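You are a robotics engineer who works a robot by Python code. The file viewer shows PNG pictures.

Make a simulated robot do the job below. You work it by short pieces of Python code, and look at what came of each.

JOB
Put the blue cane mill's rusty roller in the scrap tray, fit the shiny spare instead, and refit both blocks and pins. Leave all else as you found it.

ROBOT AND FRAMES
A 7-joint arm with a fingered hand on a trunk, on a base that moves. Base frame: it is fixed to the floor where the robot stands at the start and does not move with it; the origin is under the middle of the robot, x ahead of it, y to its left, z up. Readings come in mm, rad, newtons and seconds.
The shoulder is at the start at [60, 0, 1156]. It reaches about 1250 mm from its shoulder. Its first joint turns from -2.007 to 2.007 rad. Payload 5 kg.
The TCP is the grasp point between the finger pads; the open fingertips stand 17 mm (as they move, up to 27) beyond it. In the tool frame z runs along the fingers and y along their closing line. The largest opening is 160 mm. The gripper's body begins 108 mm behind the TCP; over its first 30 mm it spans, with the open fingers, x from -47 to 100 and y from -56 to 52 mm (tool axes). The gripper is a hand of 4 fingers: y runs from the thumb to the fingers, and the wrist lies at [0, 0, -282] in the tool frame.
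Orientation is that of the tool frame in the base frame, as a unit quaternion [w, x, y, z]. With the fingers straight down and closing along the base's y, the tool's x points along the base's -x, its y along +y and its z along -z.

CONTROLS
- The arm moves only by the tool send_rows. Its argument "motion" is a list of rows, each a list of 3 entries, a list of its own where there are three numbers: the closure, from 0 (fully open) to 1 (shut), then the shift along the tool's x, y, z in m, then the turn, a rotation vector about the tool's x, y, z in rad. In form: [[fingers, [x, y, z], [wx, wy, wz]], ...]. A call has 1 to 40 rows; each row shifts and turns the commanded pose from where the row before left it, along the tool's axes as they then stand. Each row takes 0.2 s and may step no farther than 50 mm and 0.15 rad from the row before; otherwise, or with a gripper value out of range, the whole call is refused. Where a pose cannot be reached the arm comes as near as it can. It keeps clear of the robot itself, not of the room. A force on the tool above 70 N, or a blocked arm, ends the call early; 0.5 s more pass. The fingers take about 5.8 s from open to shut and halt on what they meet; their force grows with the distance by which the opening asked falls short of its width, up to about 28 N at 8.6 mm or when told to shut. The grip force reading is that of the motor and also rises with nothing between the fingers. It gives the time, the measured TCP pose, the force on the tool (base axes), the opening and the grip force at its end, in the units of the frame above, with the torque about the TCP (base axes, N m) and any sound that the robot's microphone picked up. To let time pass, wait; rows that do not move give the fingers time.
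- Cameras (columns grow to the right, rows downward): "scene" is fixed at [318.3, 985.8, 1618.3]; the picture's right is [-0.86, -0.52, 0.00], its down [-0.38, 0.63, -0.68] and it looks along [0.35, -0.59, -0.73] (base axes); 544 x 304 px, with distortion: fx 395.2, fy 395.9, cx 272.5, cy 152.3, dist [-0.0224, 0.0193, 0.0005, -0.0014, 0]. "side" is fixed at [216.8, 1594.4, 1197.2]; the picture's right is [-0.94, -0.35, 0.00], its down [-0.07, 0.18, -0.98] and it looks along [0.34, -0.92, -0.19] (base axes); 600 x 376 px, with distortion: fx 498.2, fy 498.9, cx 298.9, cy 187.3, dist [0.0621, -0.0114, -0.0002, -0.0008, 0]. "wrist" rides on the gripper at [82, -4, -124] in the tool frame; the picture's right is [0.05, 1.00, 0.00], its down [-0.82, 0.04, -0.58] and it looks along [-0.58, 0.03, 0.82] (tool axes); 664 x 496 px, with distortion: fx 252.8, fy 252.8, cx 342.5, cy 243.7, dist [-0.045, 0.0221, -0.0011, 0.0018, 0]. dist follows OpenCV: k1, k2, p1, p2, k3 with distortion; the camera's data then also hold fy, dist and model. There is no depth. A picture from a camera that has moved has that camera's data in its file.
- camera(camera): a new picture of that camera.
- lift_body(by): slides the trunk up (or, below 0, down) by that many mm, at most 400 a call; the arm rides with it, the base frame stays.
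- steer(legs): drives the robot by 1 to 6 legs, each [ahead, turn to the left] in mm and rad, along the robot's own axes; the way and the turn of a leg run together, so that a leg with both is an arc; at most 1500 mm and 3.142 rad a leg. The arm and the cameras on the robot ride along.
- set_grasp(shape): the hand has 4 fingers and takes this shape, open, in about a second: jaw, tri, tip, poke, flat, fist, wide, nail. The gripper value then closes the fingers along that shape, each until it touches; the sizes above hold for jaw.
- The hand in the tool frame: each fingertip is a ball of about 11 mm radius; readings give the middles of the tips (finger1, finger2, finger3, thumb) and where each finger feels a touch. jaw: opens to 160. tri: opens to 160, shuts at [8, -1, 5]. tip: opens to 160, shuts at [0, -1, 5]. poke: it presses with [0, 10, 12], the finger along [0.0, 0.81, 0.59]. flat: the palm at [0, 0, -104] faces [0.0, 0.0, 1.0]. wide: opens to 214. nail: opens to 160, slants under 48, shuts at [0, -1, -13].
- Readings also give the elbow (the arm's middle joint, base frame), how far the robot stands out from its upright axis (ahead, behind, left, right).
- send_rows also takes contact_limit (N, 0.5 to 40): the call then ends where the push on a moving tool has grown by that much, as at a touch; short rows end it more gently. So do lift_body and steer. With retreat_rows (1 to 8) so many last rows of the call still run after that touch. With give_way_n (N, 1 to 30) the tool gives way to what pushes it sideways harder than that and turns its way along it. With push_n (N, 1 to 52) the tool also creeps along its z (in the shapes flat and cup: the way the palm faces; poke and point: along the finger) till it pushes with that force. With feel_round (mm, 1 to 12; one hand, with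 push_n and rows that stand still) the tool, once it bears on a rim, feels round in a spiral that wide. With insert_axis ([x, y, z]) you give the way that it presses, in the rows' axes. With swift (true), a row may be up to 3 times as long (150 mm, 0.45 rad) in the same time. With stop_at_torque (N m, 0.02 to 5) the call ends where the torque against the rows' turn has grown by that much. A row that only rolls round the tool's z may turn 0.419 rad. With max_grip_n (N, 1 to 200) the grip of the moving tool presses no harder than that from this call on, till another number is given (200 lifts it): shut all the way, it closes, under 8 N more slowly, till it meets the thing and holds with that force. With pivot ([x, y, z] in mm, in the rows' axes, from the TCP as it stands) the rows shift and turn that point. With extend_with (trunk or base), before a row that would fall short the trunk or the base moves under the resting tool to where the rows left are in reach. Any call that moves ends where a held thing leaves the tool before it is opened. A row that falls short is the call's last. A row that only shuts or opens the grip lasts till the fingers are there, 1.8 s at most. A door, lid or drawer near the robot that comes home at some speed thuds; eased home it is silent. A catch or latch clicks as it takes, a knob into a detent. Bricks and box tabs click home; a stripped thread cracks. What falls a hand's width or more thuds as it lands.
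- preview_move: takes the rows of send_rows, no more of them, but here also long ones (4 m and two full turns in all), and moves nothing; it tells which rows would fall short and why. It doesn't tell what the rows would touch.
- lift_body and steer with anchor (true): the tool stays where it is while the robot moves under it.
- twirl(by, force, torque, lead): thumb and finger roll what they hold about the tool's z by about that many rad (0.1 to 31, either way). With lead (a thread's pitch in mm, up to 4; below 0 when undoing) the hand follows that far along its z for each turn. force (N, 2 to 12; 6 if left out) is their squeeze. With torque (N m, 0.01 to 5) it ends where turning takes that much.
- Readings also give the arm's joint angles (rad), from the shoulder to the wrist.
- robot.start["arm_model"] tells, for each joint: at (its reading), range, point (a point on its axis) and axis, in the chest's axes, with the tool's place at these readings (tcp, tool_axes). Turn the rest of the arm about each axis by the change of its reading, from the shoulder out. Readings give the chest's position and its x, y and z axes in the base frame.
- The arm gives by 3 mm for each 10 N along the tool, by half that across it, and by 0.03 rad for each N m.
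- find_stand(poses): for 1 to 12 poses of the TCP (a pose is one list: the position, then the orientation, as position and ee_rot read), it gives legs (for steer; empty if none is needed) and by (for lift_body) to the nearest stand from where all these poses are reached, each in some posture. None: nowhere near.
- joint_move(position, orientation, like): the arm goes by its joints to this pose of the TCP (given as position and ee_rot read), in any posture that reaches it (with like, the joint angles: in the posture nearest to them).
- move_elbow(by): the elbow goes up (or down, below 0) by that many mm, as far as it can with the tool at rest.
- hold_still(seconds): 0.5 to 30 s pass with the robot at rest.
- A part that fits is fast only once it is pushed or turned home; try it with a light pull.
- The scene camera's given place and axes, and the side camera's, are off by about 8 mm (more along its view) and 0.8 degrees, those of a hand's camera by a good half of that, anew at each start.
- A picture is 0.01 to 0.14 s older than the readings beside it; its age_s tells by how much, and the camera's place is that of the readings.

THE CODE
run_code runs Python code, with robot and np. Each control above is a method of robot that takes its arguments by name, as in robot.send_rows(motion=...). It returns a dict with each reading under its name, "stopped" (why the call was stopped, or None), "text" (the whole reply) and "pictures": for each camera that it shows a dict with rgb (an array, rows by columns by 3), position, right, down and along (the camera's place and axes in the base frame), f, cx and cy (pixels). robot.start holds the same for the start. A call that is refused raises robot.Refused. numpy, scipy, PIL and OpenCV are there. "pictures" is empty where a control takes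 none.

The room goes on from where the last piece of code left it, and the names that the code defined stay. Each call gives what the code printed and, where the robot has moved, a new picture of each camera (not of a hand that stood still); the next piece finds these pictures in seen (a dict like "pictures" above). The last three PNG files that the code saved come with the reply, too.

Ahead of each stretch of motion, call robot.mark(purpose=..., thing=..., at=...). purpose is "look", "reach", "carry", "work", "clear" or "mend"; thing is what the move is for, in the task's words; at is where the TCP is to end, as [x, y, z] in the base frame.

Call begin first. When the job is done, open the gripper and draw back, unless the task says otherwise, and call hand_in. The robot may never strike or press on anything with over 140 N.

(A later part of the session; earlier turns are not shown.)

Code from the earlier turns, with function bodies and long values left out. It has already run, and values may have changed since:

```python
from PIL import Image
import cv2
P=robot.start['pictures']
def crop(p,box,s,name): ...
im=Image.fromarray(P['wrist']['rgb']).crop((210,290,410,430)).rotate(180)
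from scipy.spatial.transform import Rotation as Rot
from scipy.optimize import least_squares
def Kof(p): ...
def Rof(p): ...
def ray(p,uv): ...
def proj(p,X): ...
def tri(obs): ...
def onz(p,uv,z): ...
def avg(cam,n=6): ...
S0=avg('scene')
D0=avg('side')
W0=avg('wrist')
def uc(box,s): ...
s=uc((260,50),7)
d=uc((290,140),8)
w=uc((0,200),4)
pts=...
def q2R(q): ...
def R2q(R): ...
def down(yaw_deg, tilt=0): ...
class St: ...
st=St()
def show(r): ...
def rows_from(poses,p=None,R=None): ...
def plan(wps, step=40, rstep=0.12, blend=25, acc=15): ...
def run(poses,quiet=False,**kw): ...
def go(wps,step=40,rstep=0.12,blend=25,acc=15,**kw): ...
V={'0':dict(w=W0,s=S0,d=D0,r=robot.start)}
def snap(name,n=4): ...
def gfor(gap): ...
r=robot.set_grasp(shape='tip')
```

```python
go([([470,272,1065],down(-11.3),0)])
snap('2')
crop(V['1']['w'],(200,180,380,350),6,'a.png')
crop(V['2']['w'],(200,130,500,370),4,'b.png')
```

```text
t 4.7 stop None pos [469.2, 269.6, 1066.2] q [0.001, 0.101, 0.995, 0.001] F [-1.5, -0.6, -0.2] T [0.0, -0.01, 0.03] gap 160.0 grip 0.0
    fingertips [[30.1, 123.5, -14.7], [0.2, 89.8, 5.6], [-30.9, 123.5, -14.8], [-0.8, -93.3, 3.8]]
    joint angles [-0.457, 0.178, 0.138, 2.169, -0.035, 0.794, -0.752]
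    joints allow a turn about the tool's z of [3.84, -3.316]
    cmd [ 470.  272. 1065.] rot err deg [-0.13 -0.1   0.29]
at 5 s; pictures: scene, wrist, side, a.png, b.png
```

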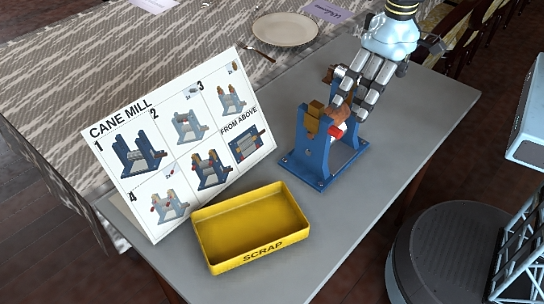

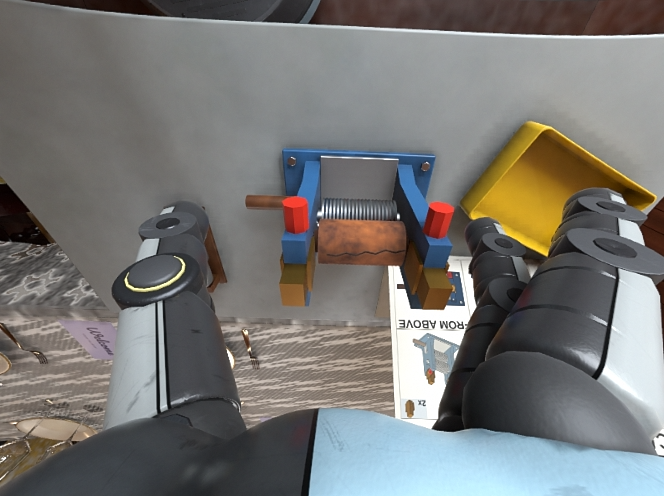

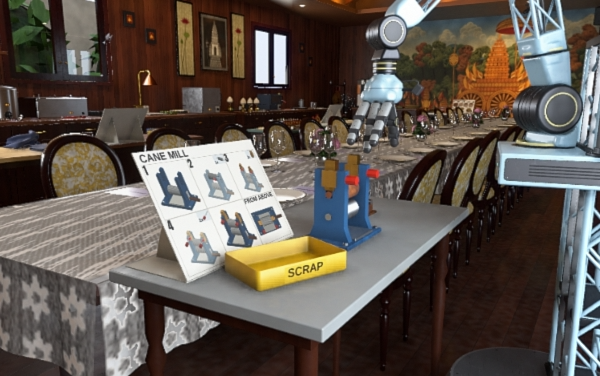

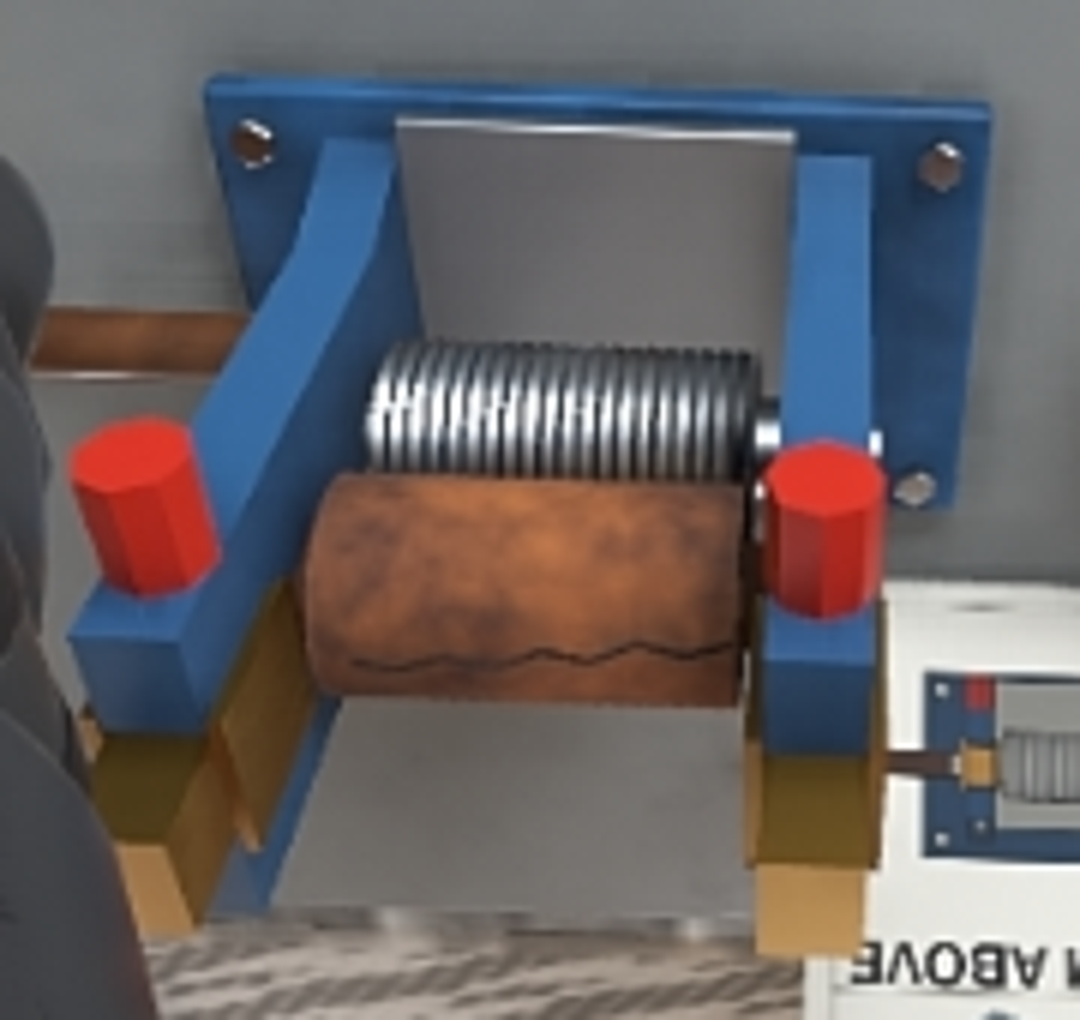

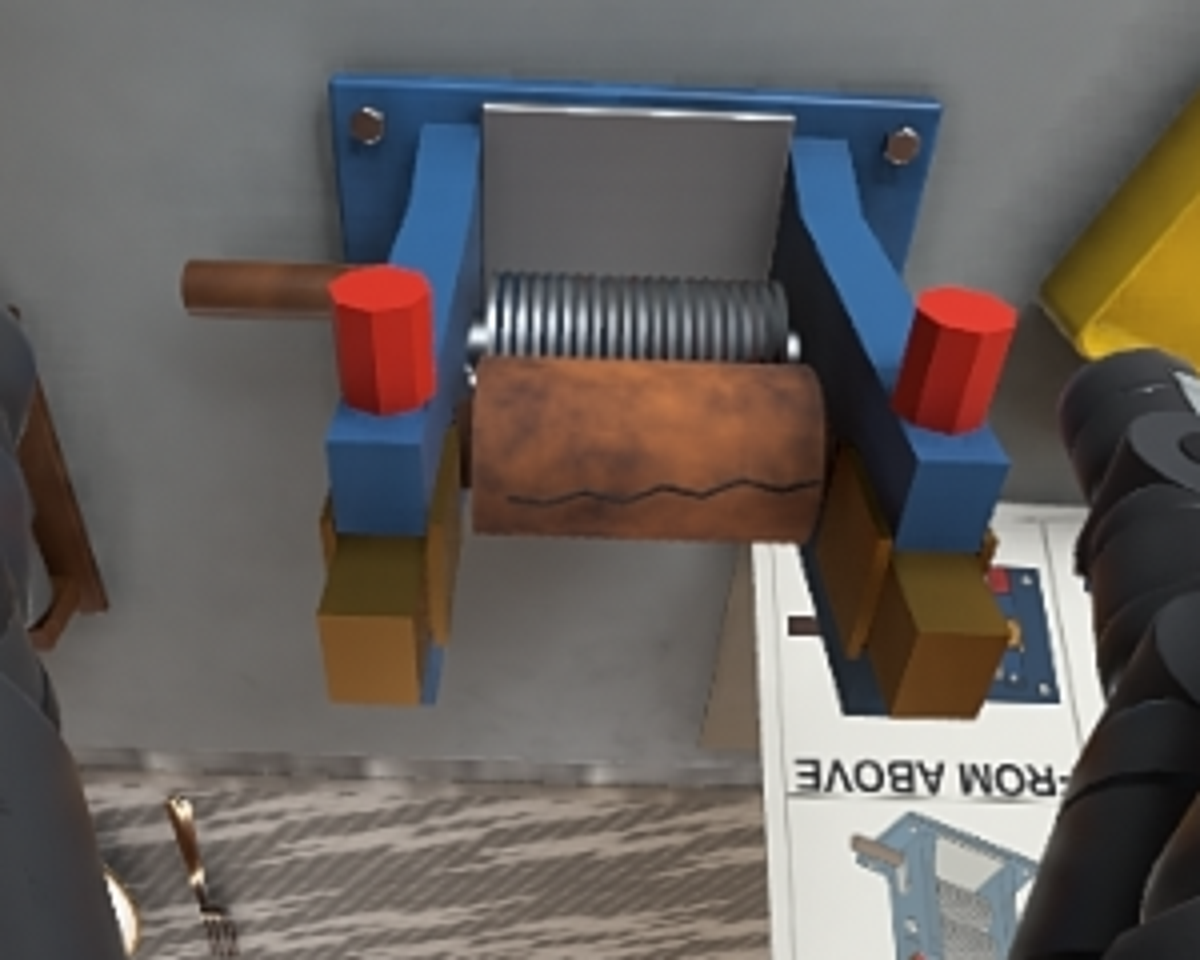

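```python
old=V['2']['w']['position'].copy(); snap('2'); print(old,V['2']['w']['position'])
# nominal wrist mount
R0=q2R(robot.start['ee_rot']);p0=np.array(robot.start['position'])
Mc=R0.inv().apply(P['wrist']['position']-p0); MR=Rof(P['wrist'])@R0.as_matrix()
def tcp_of(w_):
    R=Rot.from_matrix(Rof(w_).T@MR); return w_['position']-R.apply(Mc),R
print(Mc,[tcp_of(V[k]['w'])[0].round(1) for k in V])
names=['x','y','yaw','c','t','hw','zt','sw','kw','kt','zk','zb','fu','bu','bv','zbolt','zp','rp','lh']
m0=dict(x=578,y=258,yaw=-11.3,c=64,t=11,hw=42,zt=992,sw=15,kw=14,kt=11,zk=1018,zb=798,fu=60,bu=58,bv=100,zbolt=803,zp=968,rp=12,lh=30)
def MW(m,X):
    X=np.array(X,float);return Rot.from_euler('z',m['yaw'],degrees=True).apply(X)+[m['x'],m['y'],0]
def pt(m,n):
    k=n[0];sd=1 if n[1]=='L' else -1;o=1 if n[2]=='o' else -1;f=-1 if n[3]=='f' else 1
    if k=='C':return [f*m['hw'],sd*(m['c']+o*m['t']),m['zt']]
    if k=='S':return [f*m['sw'],sd*(m['c']+o*m['t']),m['zt']]
    if k=='K':return [f*m['kw'],sd*(m['c']+o*m['kt']),m['zk']]
    if k=='F':return [f*m['fu'],sd*(m['c']+o*m['t']),m['zb']]
    if k=='B':return [f*m['bu'],sd*m['bv'],m['zbolt']]
w2=uc((200,130),4);w1=uc((200,180),6)
OBS=[]
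def add(v,c,f,dct):
    for n,xy in dct.items(): OBS.append((v,c,n,np.array(f(*xy))))
add('2','w',w2,dict(CRof=(328,441),CRif=(422,443),SRof=(337,533),SRif=(425,535),CLif=(915,460),CLof=(1009,463),SLif=(896,549),SLof=(980,553),KRof=(318,613),KRif=(415,615),KRir=(419,703),KRor=(329,702),KLif=(917,632),KLof=(1011,636),KLor=(976,717),KLir=(889,716),BRof=(367,126),BLof=(902,147),FRof=(423,124),FRif=(479,125),FLif=(792,139),FLof=(848,141)))
add('1','w',w1,dict(CRof=(69,636),CRif=(178,641),SRof=(103,732),SRif=(205,737),CLif=(765,658),CLof=(872,662),SLif=(767,754),SLof=(867,757),KLif=(755,864),KLof=(866,868),KLor=(862,955),KLir=(757,953),KRif=(163,846),KRir=(194,935),BRof=(252,144),BLof=(941,168),BLor=(914,487),FRof=(327,140),FRif=(394,143),FLif=(800,155),FLof=(868,157)))
add('0','w',w,dict(CRof=(255,497),CRif=(328,509),KRof=(215,622),KRif=(293,630),KRir=(325,675),KRor=(252,668),BRof=(551,139),BLof=(984,222),BLor=(980,388),FLif=(897,202),FLof=(943,208)))
add('0','s',s,dict(CLof=(480,523),CLif=(516,490),CLor=(266,398),CLir=(302,368),KLof=(413,415),KLif=(450,383),KLir=(382,346),KLor=(342,376),CRif=(716,319),CRof=(746,291),KRif=(651,221),KRof=(682,196),KRor=(619,165),KRir=(588,190),BLof=(424,935),BLor=(172,768),BRof=(724,642),FLof=(457,908),FLif=(490,880),FRif=(672,700),FRof=(695,677)))
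add('0','d',d,dict(CLof=(441,250),CLif=(470,246),CLor=(203,231),KLof=(358,165),KLif=(391,160),KLor=(281,160),CRif=(613,198),CRof=(637,194),KRif=(537,119),KRof=(561,116),KRir=(466,117),BLof=(447,828),BRof=(680,692),FLof=(470,825),FLif=(498,812)))
CAL=dict(w=np.zeros(6),s=np.zeros(6),d=np.zeros(6))
def cal(p,c,C=None):
    e=(C or CAL)[c];R=Rof(p);q=dict(p);q['position']=p['position']+R.T@e[:3]
    R2=Rot.from_rotvec(np.radians(e[3:])).as_matrix()@R;q['right'],q['down'],q['along']=R2;return q
def unpack(x):
    n=len(names);return dict(zip(names,x[:n])),dict(w=x[n:n+6],s=x[n+6:n+12],d=x[n+12:n+18])
def prior(m,C):
    return np.r_[[(m[k]-m0[k])/30 for k in names],C['w']/[2.5,2.5,3.5,.3,.3,.3],C['s']/[5,5,8,.5,.5,.5],C['d']/[5,5,8,.5,.5,.5]]
def res(x):
    m,C=unpack(x);cs={};out=[]
    for v,c,n,uv in OBS:
        if (v,c) not in cs: cs[v,c]=cal(V[v][c],c,C)
        out+=list((proj(cs[v,c],MW(m,pt(m,n)))[0]-uv)/0.4)
    return np.r_[out,prior(m,C)]
x0=np.r_[[m0[k] for k in names],np.zeros(18)]
sol=least_squares(res,x0,loss='soft_l1',f_scale=2);M,CAL=unpack(sol.x)
sd=np.sqrt(np.diag(np.linalg.inv(sol.jac.T@sol.jac)))
print({k:(round(v,1),round(e,1)) for (k,v),e in zip(M.items(),sd)});print({k:v.round(2) for k,v in CAL.items()})
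rr=res(sol.x)[:2*len(OBS)].reshape(-1,2)*.4;print(np.sqrt((rr**2).mean()),[(o[:3],e.round(1)) for o,e in zip(OBS,rr) if abs(e).max()>.7])
```

```text
[ 389.1  282.  1189.7] [ 389.1  282.  1189.7]
[  80.21103959   -5.43958896 -124.4       ] [array([ 298.4,  565.1, 1075.2]), array([ 403.6,  382.3, 1086.6]), array([ 468.9,  271.6, 1065.3])]
{'x': (np.float64(566.6), np.float64(2.0)), 'y': (np.float64(273.3), np.float64(2.1)), 'yaw': (np.float64(-10.7), np.float64(0.1)), 'c': (np.float64(68.8), np.float64(0.1)), 't': (np.float64(10.6), np.float64(0.1)), 'hw': (np.float64(44.7), np.float64(0.3)), 'zt': (np.float64(1000.3), np.float64(2.9)), 'sw': (np.float64(17.3), np.float64(0.3)), 'kw': (np.float64(14.4), np.float64(0.2)), 'kt': (np.float64(10.8), np.float64(0.1)), 'zk': (np.float64(1025.9), np.float64(2.9)), 'zb': (np.float64(813.8), np.float64(3.0)), 'fu': (np.float64(60.4), np.float64(0.5)), 'bu': (np.float64(60.1), np.float64(0.3)), 'bv': (np.float64(99.9), np.float64(0.3)), 'zbolt': (np.float64(817.3), np.float64(3.0)), 'zp': (np.float64(968.0), np.float64(30.0)), 'rp': (np.float64(12.0), np.float64(30.0)), 'lh': (np.float64(30.0), np.float64(30.0))}
{'w': array([-3.18, -1.06, -2.72,  0.07,  0.13,  0.15]), 's': array([ 4.31,  3.85,  4.42,  0.63, -0.36,  0.32]), 'd': array([ 2.26, -1.84, 10.52, -0.03, -0.57,  0.4 ])}
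0.3549661649161347 [(('2', 'w', 'CRif'), array([-0.8,  0.3])), (('2', 'w', 'CLif'), array([1.3, 0.3])), (('2', 'w', 'KRif'), array([-0.7,  0.8])), (('1', 'w', 'KRir'), array([ 0.9, -0.7])), (('1', 'w', 'FRif'), array([ 0.8, -0.1])), (('0', 'w', 'FLif'), array([ 0.8, -0. ])), (('0', 's', 'FRif'), array([-0.9,  0.8]))]
at 5 s; pictures: none, as the robot has not moved
```

```python
from PIL import ImageDraw
np.set_printoptions(suppress=True,linewidth=160)
Mc=np.array([82,-4,-124.])
def toolcam(C=None):
    q=dict(V['0']['w']);q['position']=Mc.copy();q['right'],q['down'],q['along']=MR;return cal(q,'w',C)
def ballpts(cam,c,r,n=40):
    c=np.array(c,float);dv=c-cam['position'];D=np.linalg.norm(dv);dv/=D
    a=np.cross(dv,[0.3,0.5,0.8]);a/=np.linalg.norm(a);b=np.cross(dv,a)
    cc=c-dv*r*r/D;rr=r*np.sqrt(1-r*r/D/D)
    return [cc+rr*(np.cos(t)*a+np.sin(t)*b) for t in np.linspace(0,2*np.pi,n)]
def overlay(p,box,sc,lines,name=None,gamma=1):
    a=(255*(np.asarray(p['rgb'])/255.)**gamma).astype(np.uint8)
    im=Image.fromarray(a).crop(box);im=im.resize((im.width*sc,im.height*sc),Image.BICUBIC);dr=ImageDraw.Draw(im)
    for uv,col in lines:
        q=[((u-box[0]+.5)*sc-.5,(v-box[1]+.5)*sc-.5) for u,v in uv];dr.line(q,fill=col,width=1)
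    if name: im.save(name)
    return im
Z=dict(w=np.zeros(6))
ls=[]
for t in st.r['fingertips']:
    ls.append((proj(toolcam(),ballpts(toolcam(),t,11.5)),'lime'));ls.append((proj(toolcam(Z),ballpts(toolcam(Z),t,11.5)),'red'))
overlay(V['2']['w'],(120,180,230,270),8,ls,'a.png',.7);overlay(V['2']['w'],(450,170,664,290),6,ls,'b.png',.7)
print(robot.preview_move(motion=[[0,[0,0,0],[0,0,0]]])['text'])
```

```text
every row is in reach
fingertips at the last pose, as now bent (base frame): [[465.0, 398.0, 1080.0], [488.0, 359.0, 1059.0], [524.0, 386.0, 1080.0], [451.0, 180.0, 1061.0]]
at 5 s; pictures: scene, wrist, side, a.png, b.png
```

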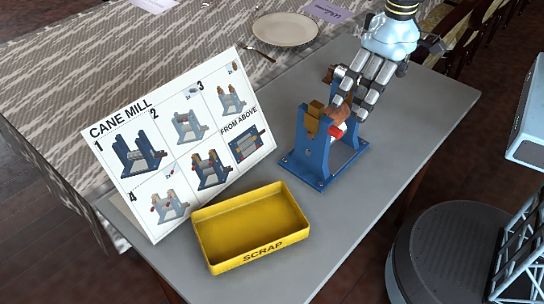

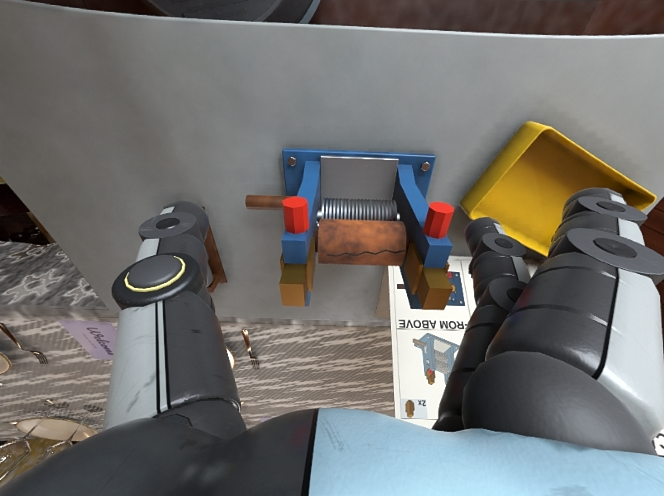

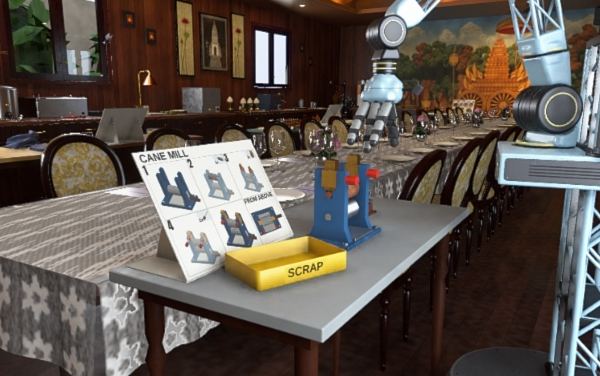

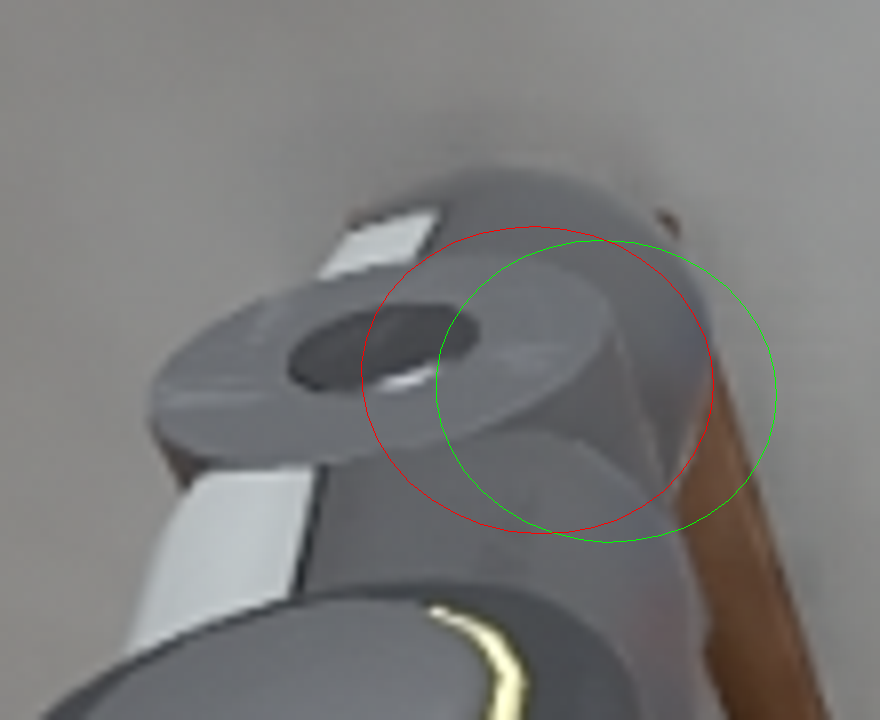

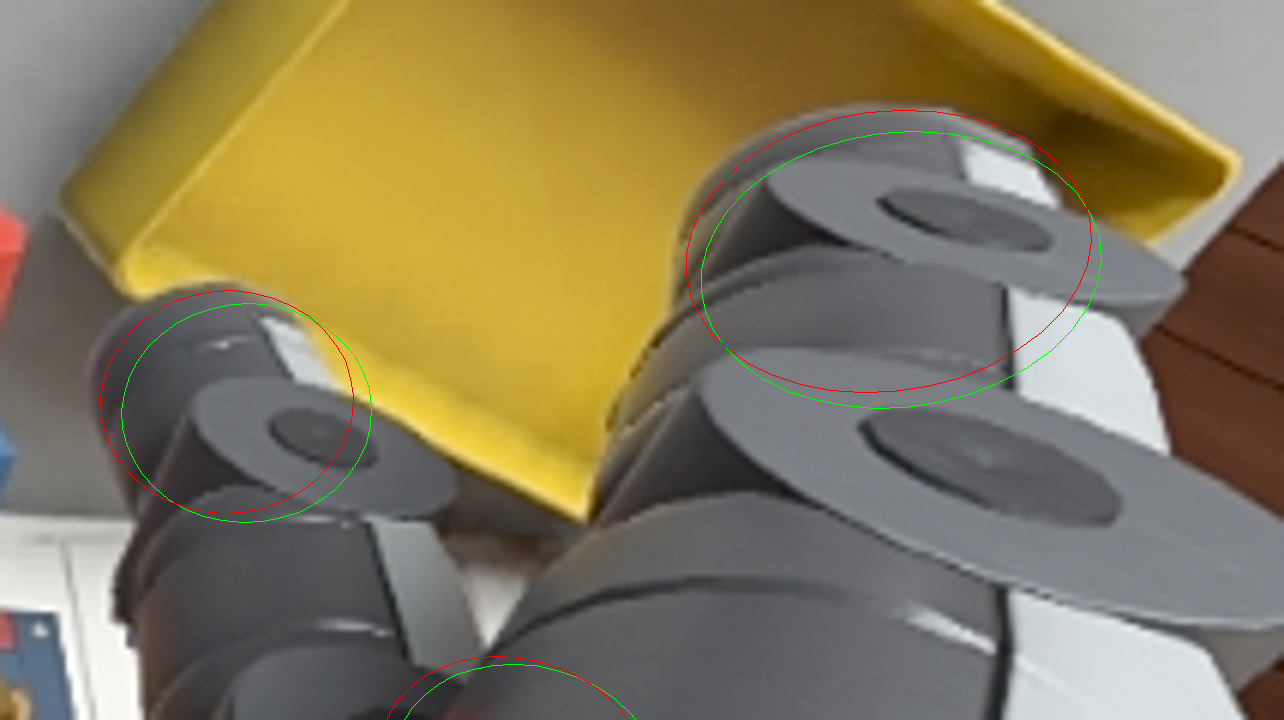

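```python
TIPC=[(np.array([0,-92.5,3.8]),np.array([-3.3,-3.3])),(np.array([0.2,89.6,6.5]),np.array([-1.3,-1.3])),(np.array([30.1,123.5,-14.7]),np.array([-1.8,-1.5]))]
TIPC=[(X,proj(toolcam(Z),X)[0]+e) for X,e in TIPC]
names=['x','y','yaw','c','t','hw','zt','sw','kw','kt','zk','zb','fu','bu','bv','zbolt','zp','rp','lh','zr','rr','rl','rv','kuL','kvL','kuR','kvR']
m0.update(M);m0.update(zp=976,zr=935,rr=27,rl=50,rv=0,kuL=0,kvL=0,kuR=0,kvR=0)
def pt(m,n):
    k=n[0];sd=1 if n[1]=='L' else -1;o=1 if n[2]=='o' else -1;f=-1 if n[3]=='f' else 1
    if k=='C':return [f*m['hw'],sd*(m['c']+o*m['t']),m['zt']]
    if k=='S':return [f*m['sw'],sd*(m['c']+o*m['t']),m['zt']]
    if k=='K':return [f*m['kw']+m['ku'+n[1]],sd*(m['c']+o*m['kt'])+m['kv'+n[1]],m['zk']]
    if k=='F':return [f*m['fu'],sd*(m['c']+o*m['t']),m['zb']]
    if k=='B':return [f*m['bu'],sd*m['bv'],m['zbolt']]
    if k=='P':
        dv,dz={'c':(0,0),'t':(0,1),'b':(0,-1),'l':(1,0),'r':(-1,0)}[n[2]]
        return [-m['hw']-(m['lh'] if n[3]=='f' else 0.5),sd*m['c']+dv*m['rp'],m['zp']+dz*m['rp']]
OBS=[o for o in OBS if o[2][0]!='P']
add('2','w',w2,dict(PRtf=(375,313),PRbf=(383,264),PRrf=(328,287),PRlf=(432,289),PRtr=(384,416),PLtf=(972,335),PLbf=(957,286),PLrf=(914,309),PLlf=(1019,311),PLtr=(951,435)))
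add('1','w',w1,dict(PRtf=(108,492),PRbf=(153,416),PRrf=(72,452),PRlf=(192,456),PRtr=(140,598),PLtf=(824,519),PLbf=(826,441),PLrf=(762,479),PLlf=(887,482),PLtr=(823,619)))
add('0','w',w,dict(PRcf=(315,393)))
add('0','s',s,dict(PLcf=(562,598),PRcf=(789,391)));add('0','d',d,dict(PLcf=(537,325),PRcf=(703,269)))
def bundle():
    global M,CAL,DV
    vs=sorted({o[0] for o in OBS if o[1]=='w'});n=len(names)
    def res(x):
        m,C=unpack(x);dv={v:x[n+18+6*i:n+24+6*i] for i,v in enumerate(vs)};out=[]
        for (v,c) in sorted({o[:2] for o in OBS}):
            q=cal(V[v][c],c,C)
            if c=='w': q=cal(q,'w',dict(w=dv[v]))
            oo=[o for o in OBS if o[:2]==(v,c)]
            out+=list(((proj(q,MW(m,[pt(m,o[2]) for o in oo]))-np.array([o[3] for o in oo]))/0.35).ravel())
        tc=toolcam(C)
        for X,uv in TIPC: out+=list((proj(tc,X)[0]-uv)/1.3)
        for v in vs: out+=list(dv[v]/[.7,.7,.7,.12,.12,.12])
        return np.r_[out,prior(m,C),[m[k]/1. for k in('kuL','kvL','kuR','kvR')]]
    sol=least_squares(res,np.r_[[m0[k] for k in names],np.zeros(18+6*len(vs))],loss='soft_l1',f_scale=2)
    M,CAL=unpack(sol.x);DV={v:sol.x[n+18+6*i:n+24+6*i] for i,v in enumerate(vs)}
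    sd=np.sqrt(np.diag(np.linalg.inv(sol.jac.T@sol.jac)))
    print(' '.join(f'{k}={v:.1f}±{e:.1f}' for (k,v),e in zip(M.items(),sd)));print({k:v.round(2) for k,v in CAL.items()},{k:v.round(2) for k,v in DV.items()})
bundle()
def cam(v,c='w'):
    q=cal(V[v][c],c)
    return cal(q,'w',dict(w=DV[v])) if c=='w' and v in DV else q
def WM(X): return Rot.from_euler('z',-M['yaw'],degrees=True).apply(np.array(X,float)-[M['x'],M['y'],0])
def onplane(p,uv,ax,val):
    o,d_=ray(p,uv);a=WM(o);b=WM(o+d_)-a;return (a+b*(val-a[ax])/b[ax]).round(1)
vo=M['c']+M['t']
for n,xy in dict(axle=(310,439),axle_top=(310,411),axle_bot=(310,467),low=(304,616),slotbotL=(285,466),slotbotR=(338,470)).items(): print(n,onplane(cam('0','d'),d(*xy),1,vo+2))
for n,xy in dict(ft1=(254,240),ft2=(368,247),fm1=(252,366),fm2=(363,380),fb1=(283,404),fb2=(335,410)).items(): print(n,onplane(cam('0','d'),d(*xy),1,vo+4))
for n,xy in dict(axle=(352,603),low=(337,717),ft1=(313,437),ft2=(412,491),fm1=(304,523),fm2=(401,582),fb1=(328,565),fb2=(376,593)).items(): print('s',n,onplane(cam('0','s'),s(*xy),1,vo+4))
crop(S0,(290,90,350,150),16,'a.png');crop(D0,(305,148,385,208),14,'b.png');crop(V['2']['w'],(270,190,460,320),7,'c.png')
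```

```text
x=571.2±1.3 y=278.3±0.9 yaw=-10.6±0.2 c=69.1±0.3 t=10.6±0.1 hw=44.7±0.4 zt=998.2±1.1 sw=17.1±0.4 kw=14.5±0.1 kt=10.9±0.1 zk=1024.0±1.1 zb=811.6±1.7 fu=60.4±0.5 bu=60.1±0.4 bv=100.1±0.4 zbolt=815.1±1.7 zp=975.6±1.2 rp=12.2±0.1 lh=28.3±0.2 zr=935.0±30.0 rr=27.0±30.0 rl=50.0±30.0 rv=-0.0±30.0 kuL=0.3±0.4 kvL=-0.3±0.2 kuR=0.0±0.4 kvR=0.1±0.2
{'w': array([ 1.37,  1.03,  0.63,  0.08, -0.03,  0.19]), 's': array([-0.5 ,  5.36,  3.42,  0.72, -0.25,  0.44]), 'd': array([-0.43, -0.1 ,  6.92,  0.  , -0.42,  0.42])} {'0': array([ 0.2 , -0.07, -0.49,  0.14,  0.02, -0.07]), '1': array([-0.16, -0.09,  0.83, -0.06, -0.02,  0.06]), '2': array([ 0.02,  0.24, -0.32, -0.05,  0.  ,  0.01])}
axle [  0.6  81.7 932.9]
axle_top [  0.8  81.7 942.3]
axle_bot [  0.4  81.7 923.6]
low [  1.5  81.7 873.1]
slotbotL [  9.6  81.7 922.8]
slotbotR [ -9.9  81.7 923.8]
ft1 [ 21.6  83.7 997.3]
ft2 [-20.   83.7 998.6]
fm1 [ 21.5  83.7 955.4]
fm2 [-19.3  83.7 955. ]
fb1 [  9.8  83.7 944. ]
fb2 [ -9.4  83.7 944. ]
s axle [ -2.   83.7 935.1]
s low [ -0.9  83.7 876.1]
s ft1 [ 20.7  83.7 997.8]
s ft2 [-20.4  83.7 999.1]
s fm1 [ 21.2  83.7 958.2]
s fm2 [-20.7  83.7 957.7]
s fb1 [  9.6  83.7 945.7]
s fb2 [-11.3  83.7 946.2]
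at 5 s; pictures: a.png, b.png, c.png
```

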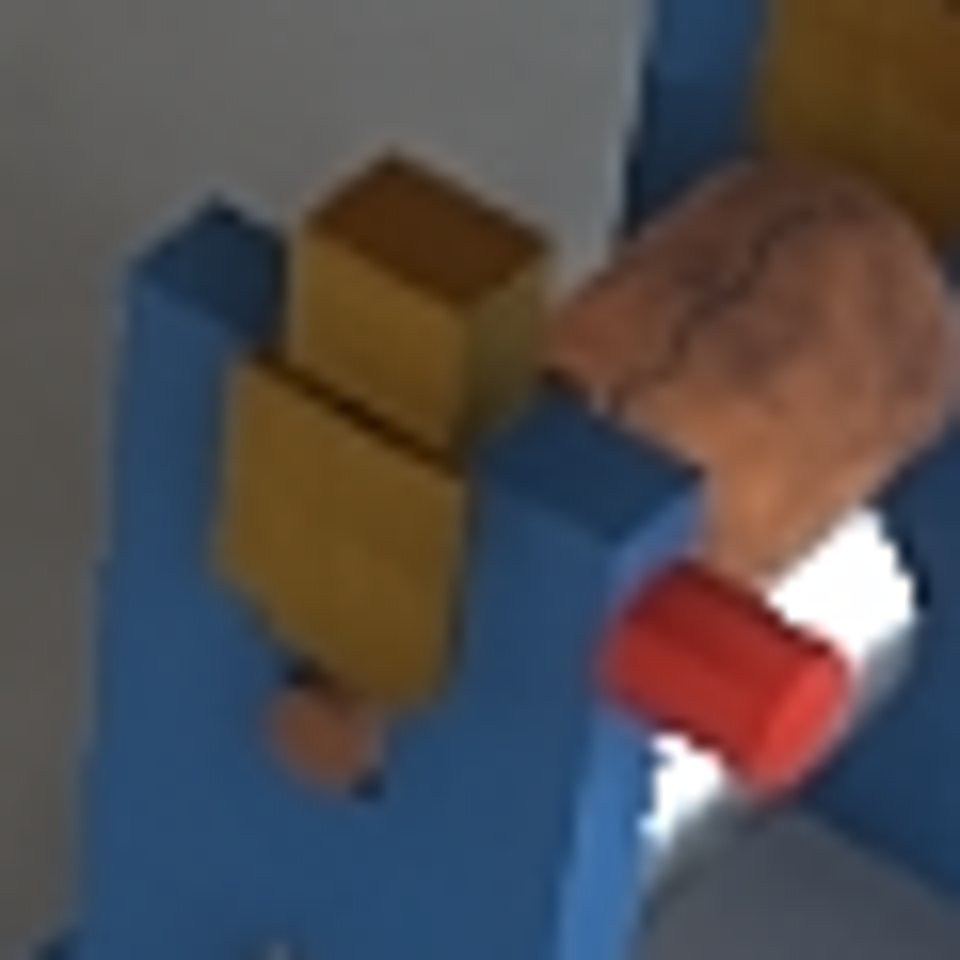

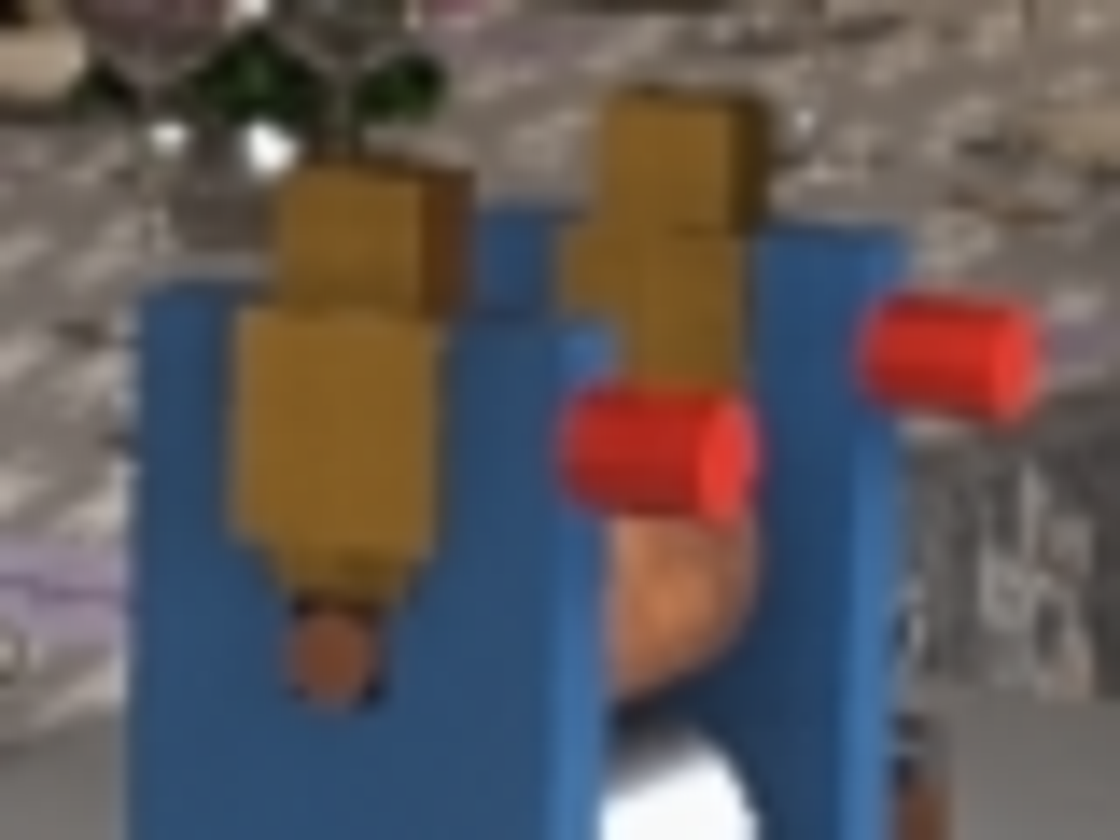

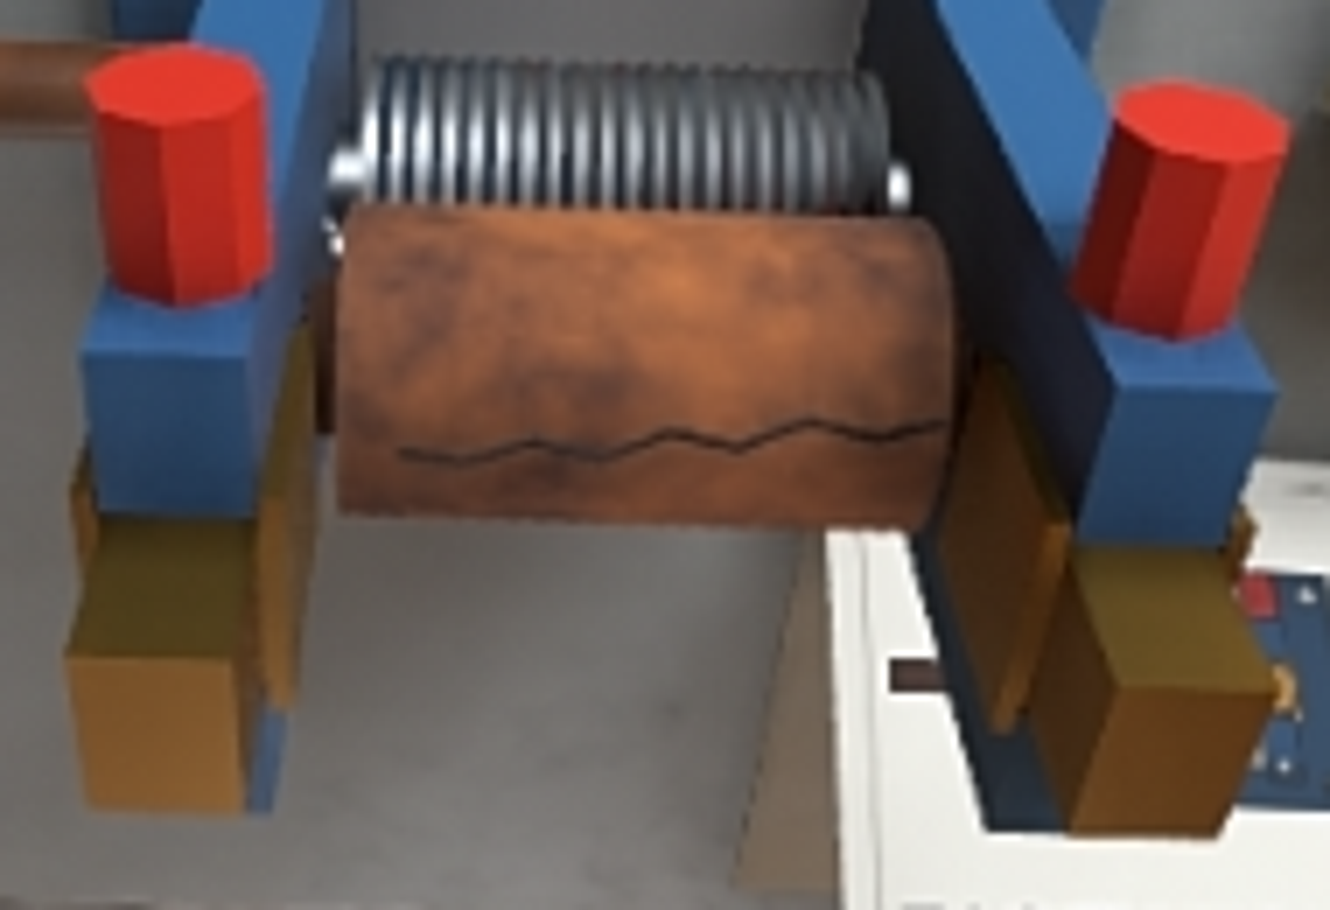

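```python
def ori(roll=0,yaw=0,tilt=0):
    return Rot.from_euler('z',M['yaw']+yaw,degrees=True)*Rot.from_euler('x',roll,degrees=True)*Rot.from_matrix(np.diag([-1.,1,-1]))*Rot.from_euler('y',tilt,degrees=True)
Rp=ori(22.5)
pinch=np.array([0,-0.5,5.])
tR=MW(M,[-60.5,-M['c'],M['zp']])-Rp.apply(pinch)
pre=tR+Rp.apply([8,0,-38])
ps=plan([(pre,Rp,gfor(55))],step=10,rstep=.04,acc=5)
print(len(ps),robot.preview_move(motion=rows_from(ps+[(tR,Rp,.6),(tR+Rp.apply([70,0,0]),Rp,.6)]))['text'])
robot.mark(purpose='reach',thing='right pin',at=tR.tolist())
r=run(ps)
import time;time.sleep(2)
snap('3')
def mill_lines(c,blocks=True,pins=(0,0)):
    m=M;L=[]
    for S_,sd in(('L',1),('R',-1)):
        for f in 'fr': L.append(([pt(m,'C'+S_+'o'+f),pt(m,'C'+S_+'i'+f),pt(m,'S'+S_+'i'+f),pt(m,'S'+S_+'o'+f),pt(m,'C'+S_+'o'+f)],'lime'))
        if blocks: L.append(([pt(m,'K'+S_+a) for a in('of','if','ir','or','of')],'cyan'))
        if pins is not None:
            u=-m['hw']-m['lh']-pins[0 if sd>0 else 1]
            L.append(([[u,sd*m['c']+m['rp']*np.cos(a),m['zp']+m['rp']*np.sin(a)] for a in np.arange(9)*np.pi/4],'yellow'))
        L.append(([pt(m,'F'+S_+'of'),pt(m,'F'+S_+'if')],'lime'))
    return [(proj(c,MW(m,a)),col) for a,col in L]
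overlay(V['3']['w'],(230,130,530,350),4,mill_lines(cam('3')),'a.png')
print(tcp_of(V['3']['w'])[0])
```

```text
12 every row is in reach
fingertips at the last pose, as now bent (base frame): [[420.0, 344.0, 1042.0], [446.0, 316.0, 1010.0], [479.0, 333.0, 1042.0], [414.0, 149.0, 941.0]]
t 7.5 stop None pos [490.0, 205.4, 1014.8] q [0.02, 0.091, 0.976, 0.195] F [0.7, -0.5, 0.0] T [0.03, 0.01, 0.02] gap 49.4 grip 0.0
    fingertips [[29.9, 117.5, -8.5], [0.6, 26.7, 3.2], [-30.2, 118.2, -8.7], [0.4, -38.4, 2.0]]
    joint angles [-0.03, 0.188, 0.223, 2.384, 0.693, 0.504, -1.74]
    joints allow a turn about the tool's z of [4.887, -2.967]
    cmd [ 488.2  207.3 1015.5] rot err deg [-0.12 -0.22  0.  ]
[ 490.6113741   204.32984053 1016.24271703]
at 7 s; pictures: scene, wrist, side, a.png
```

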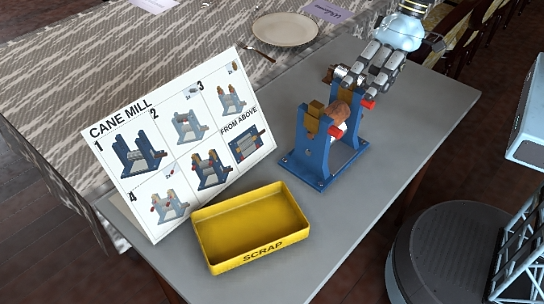

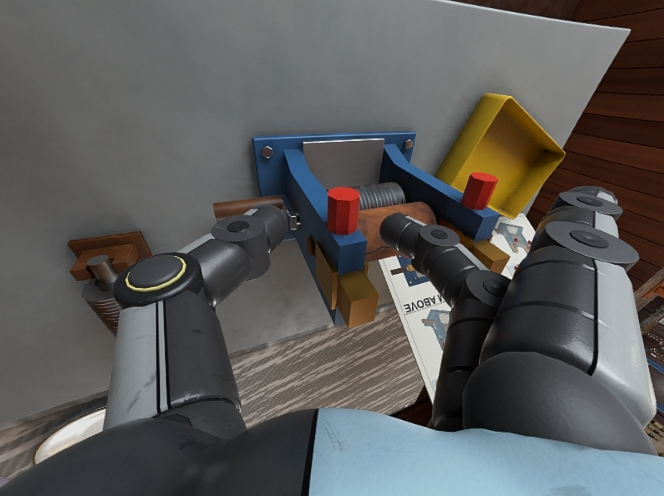

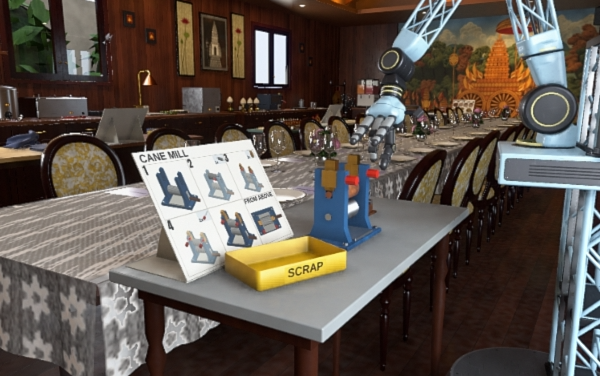

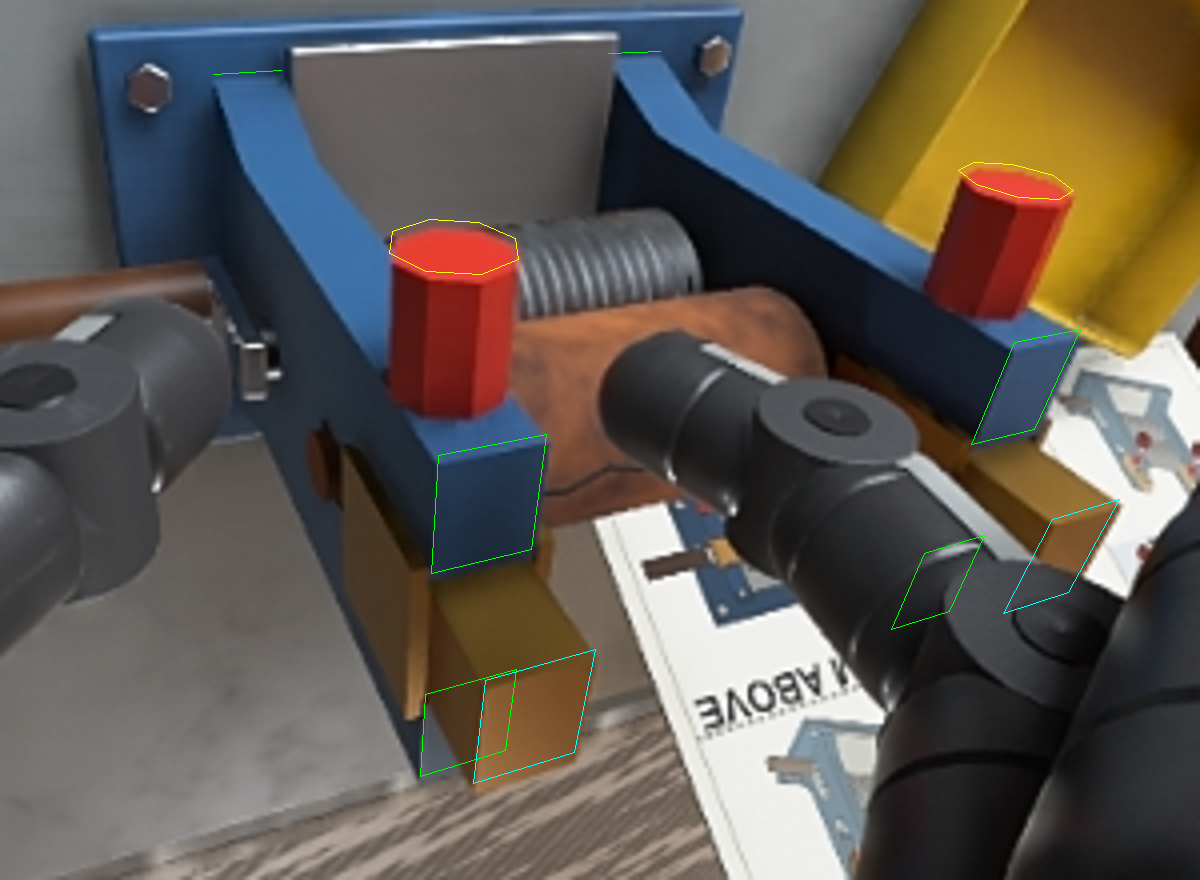

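```python
w3=uc((230,130),4)
add('3','w',w3,dict(CRof=(440,462),CRif=(547,440),SRof=(433,580),SRif=(533,556),KRof=(487,684),KRif=(596,653),KRir=(576,761),KRor=(477,790),CRor=(421,780),CLif=(1012,347),CLof=(1077,334),SLif=(971,448),SLof=(1034,435),KLof=(1119,504),KLif=(1052,524),BRof=(150,88),BLof=(714,56),FRof=(215,83),FRif=(285,79),FLif=(614,59),FLof=(660,56)))
bundle()
def tcp_cal(c):
    tc=toolcam();R=Rot.from_matrix(Rof(c).T@Rof(tc));return c['position']-R.apply(tc['position']),R
print(tcp_cal(cam('3'))[0],WM(tcp_cal(cam('3'))[0]))
ls=mill_lines(cam('3'))
for t,rr in zip(st.r['fingertips'],(11,11,11,13)): ls.append((proj(toolcam(),ballpts(toolcam(),t,rr)),'red'))
overlay(V['3']['w'],(230,130,530,350),4,ls,'a.png',.8)
```

```text
x=572.1±1.0 y=278.4±0.7 yaw=-10.5±0.1 c=69.2±0.2 t=10.6±0.1 hw=44.7±0.3 zt=997.9±0.8 sw=16.9±0.3 kw=14.7±0.1 kt=10.9±0.1 zk=1024.0±0.8 zb=811.5±1.2 fu=60.4±0.4 bu=60.3±0.3 bv=100.1±0.3 zbolt=815.0±1.2 zp=975.4±0.9 rp=12.2±0.1 lh=28.4±0.2 zr=935.0±30.0 rr=27.0±30.0 rl=50.0±30.0 rv=0.0±30.0 kuL=0.3±0.3 kvL=-0.4±0.2 kuR=0.0±0.3 kvR=0.1±0.1
{'w': array([ 1.34,  1.08,  0.6 ,  0.09, -0.05,  0.23]), 's': array([-0.77,  6.26,  2.96,  0.67, -0.22,  0.49]), 'd': array([-0.51,  0.14,  6.91,  0.  , -0.39,  0.44])} {'0': array([ 0.23, -0.05, -0.32,  0.16,  0.  , -0.05]), '1': array([-0.04, -0.04,  0.98, -0.01, -0.04,  0.09]), '2': array([ 0.04,  0.55, -0.11, -0.01, -0.02,  0.03]), '3': array([-0.12, -0.3 , -0.54, -0.11,  0.05, -0.05])}
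[ 489.78978616  204.17085178 1016.24388511] [ -67.35225599  -88.01814482 1016.24388511]
at 7 s; pictures: a.png
```

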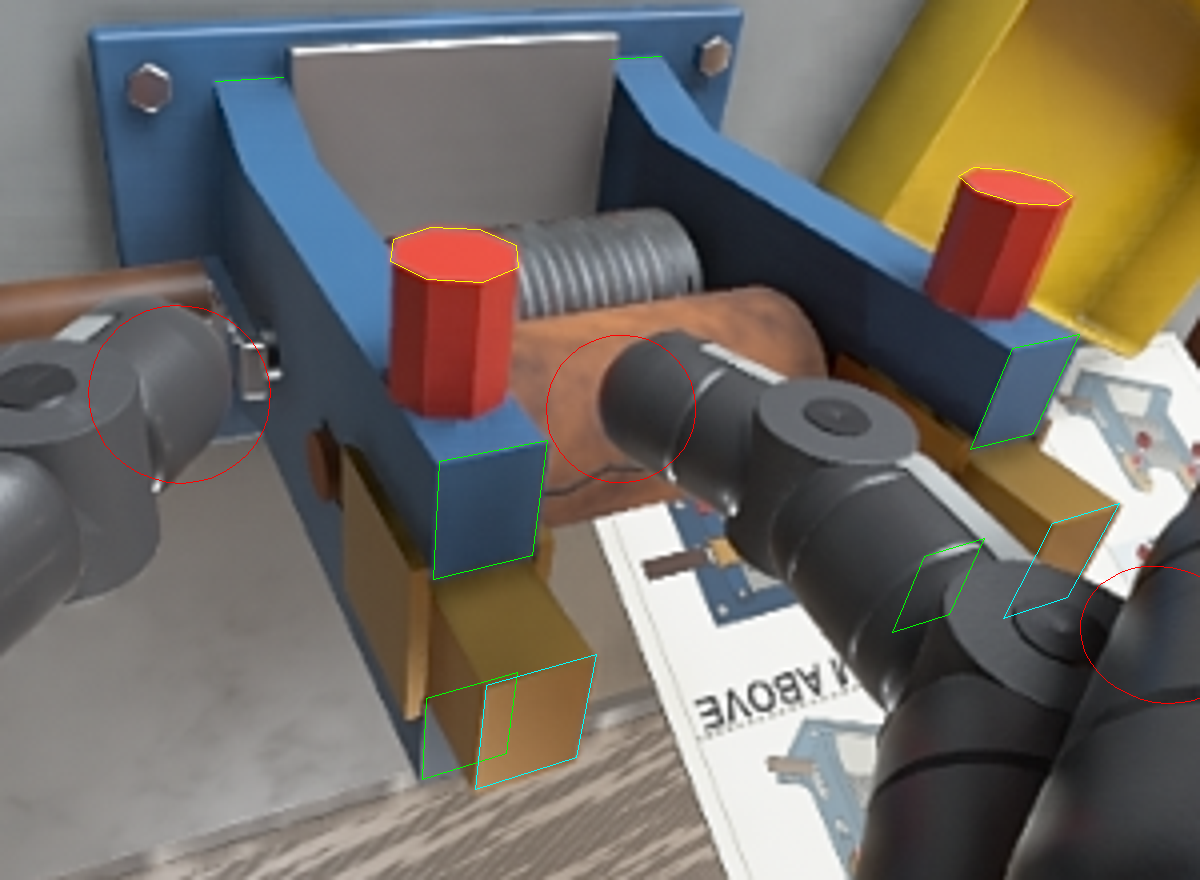

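```python
def sync(v):
    st.p,st.R=tcp_cal(cam(v))
sync('3')
Rp=ori(22.5);pinch=np.array([0,-1.5,5.])
tR=MW(M,[-60.5,-M['c'],M['zp']])-Rp.apply(pinch)
ps=plan([(tR,Rp,gfor(44))],step=10,acc=5)
ps+=[(tR,Rp,gfor(x)) for x in (39,34,30)]+[(tR,Rp,1.0),(tR,Rp,1.0),(tR,Rp,1.0)]
r=run(ps,max_grip_n=14)
def look(name,box=(230,130,530,350),sc=4,**kw):
    snap(name);ls=mill_lines(cam(name),**kw)
    for t,rr in zip(st.r['fingertips'],(11,11,11,13)): ls.append((proj(toolcam(),ballpts(toolcam(),t,rr)),'red'))
    overlay(V[name]['w'],box,sc,ls,'a.png',.8);p=tcp_cal(cam(name))[0];print('tcp',p.round(1),'mill frame',WM(p).round(1))
look('4')
```

```text
t 11.9 stop None pos [499.3, 222.5, 979.7] q [0.02, 0.091, 0.976, 0.195] F [0.3, 1.2, -0.3] T [0.01, 0.0, -0.03] gap 18.8 grip 13.8
    mean force [-0.05, 0.08, 0.02]
    fingertips [[30.2, 102.6, 1.1], [-0.2, 18.0, 5.6], [-31.1, 107.6, -1.6], [-0.4, -20.4, 2.9]]
    touch [None, [0.4, 10.8, 5.6], None, [0.1, -12.0, 3.7]]
    joint angles [-0.065, 0.283, 0.227, 2.372, 0.768, 0.421, -1.803]
    joints allow a turn about the tool's z of [5.061, -3.142]
    cmd [499.9 220.9 980.6] rot err deg [-0.12 -0.26  0.08]
tcp [500.3 221.6 979.8] mill frame [-60.2 -69.  979.8]
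at 12 s; pictures: scene, wrist, side, a.png
```

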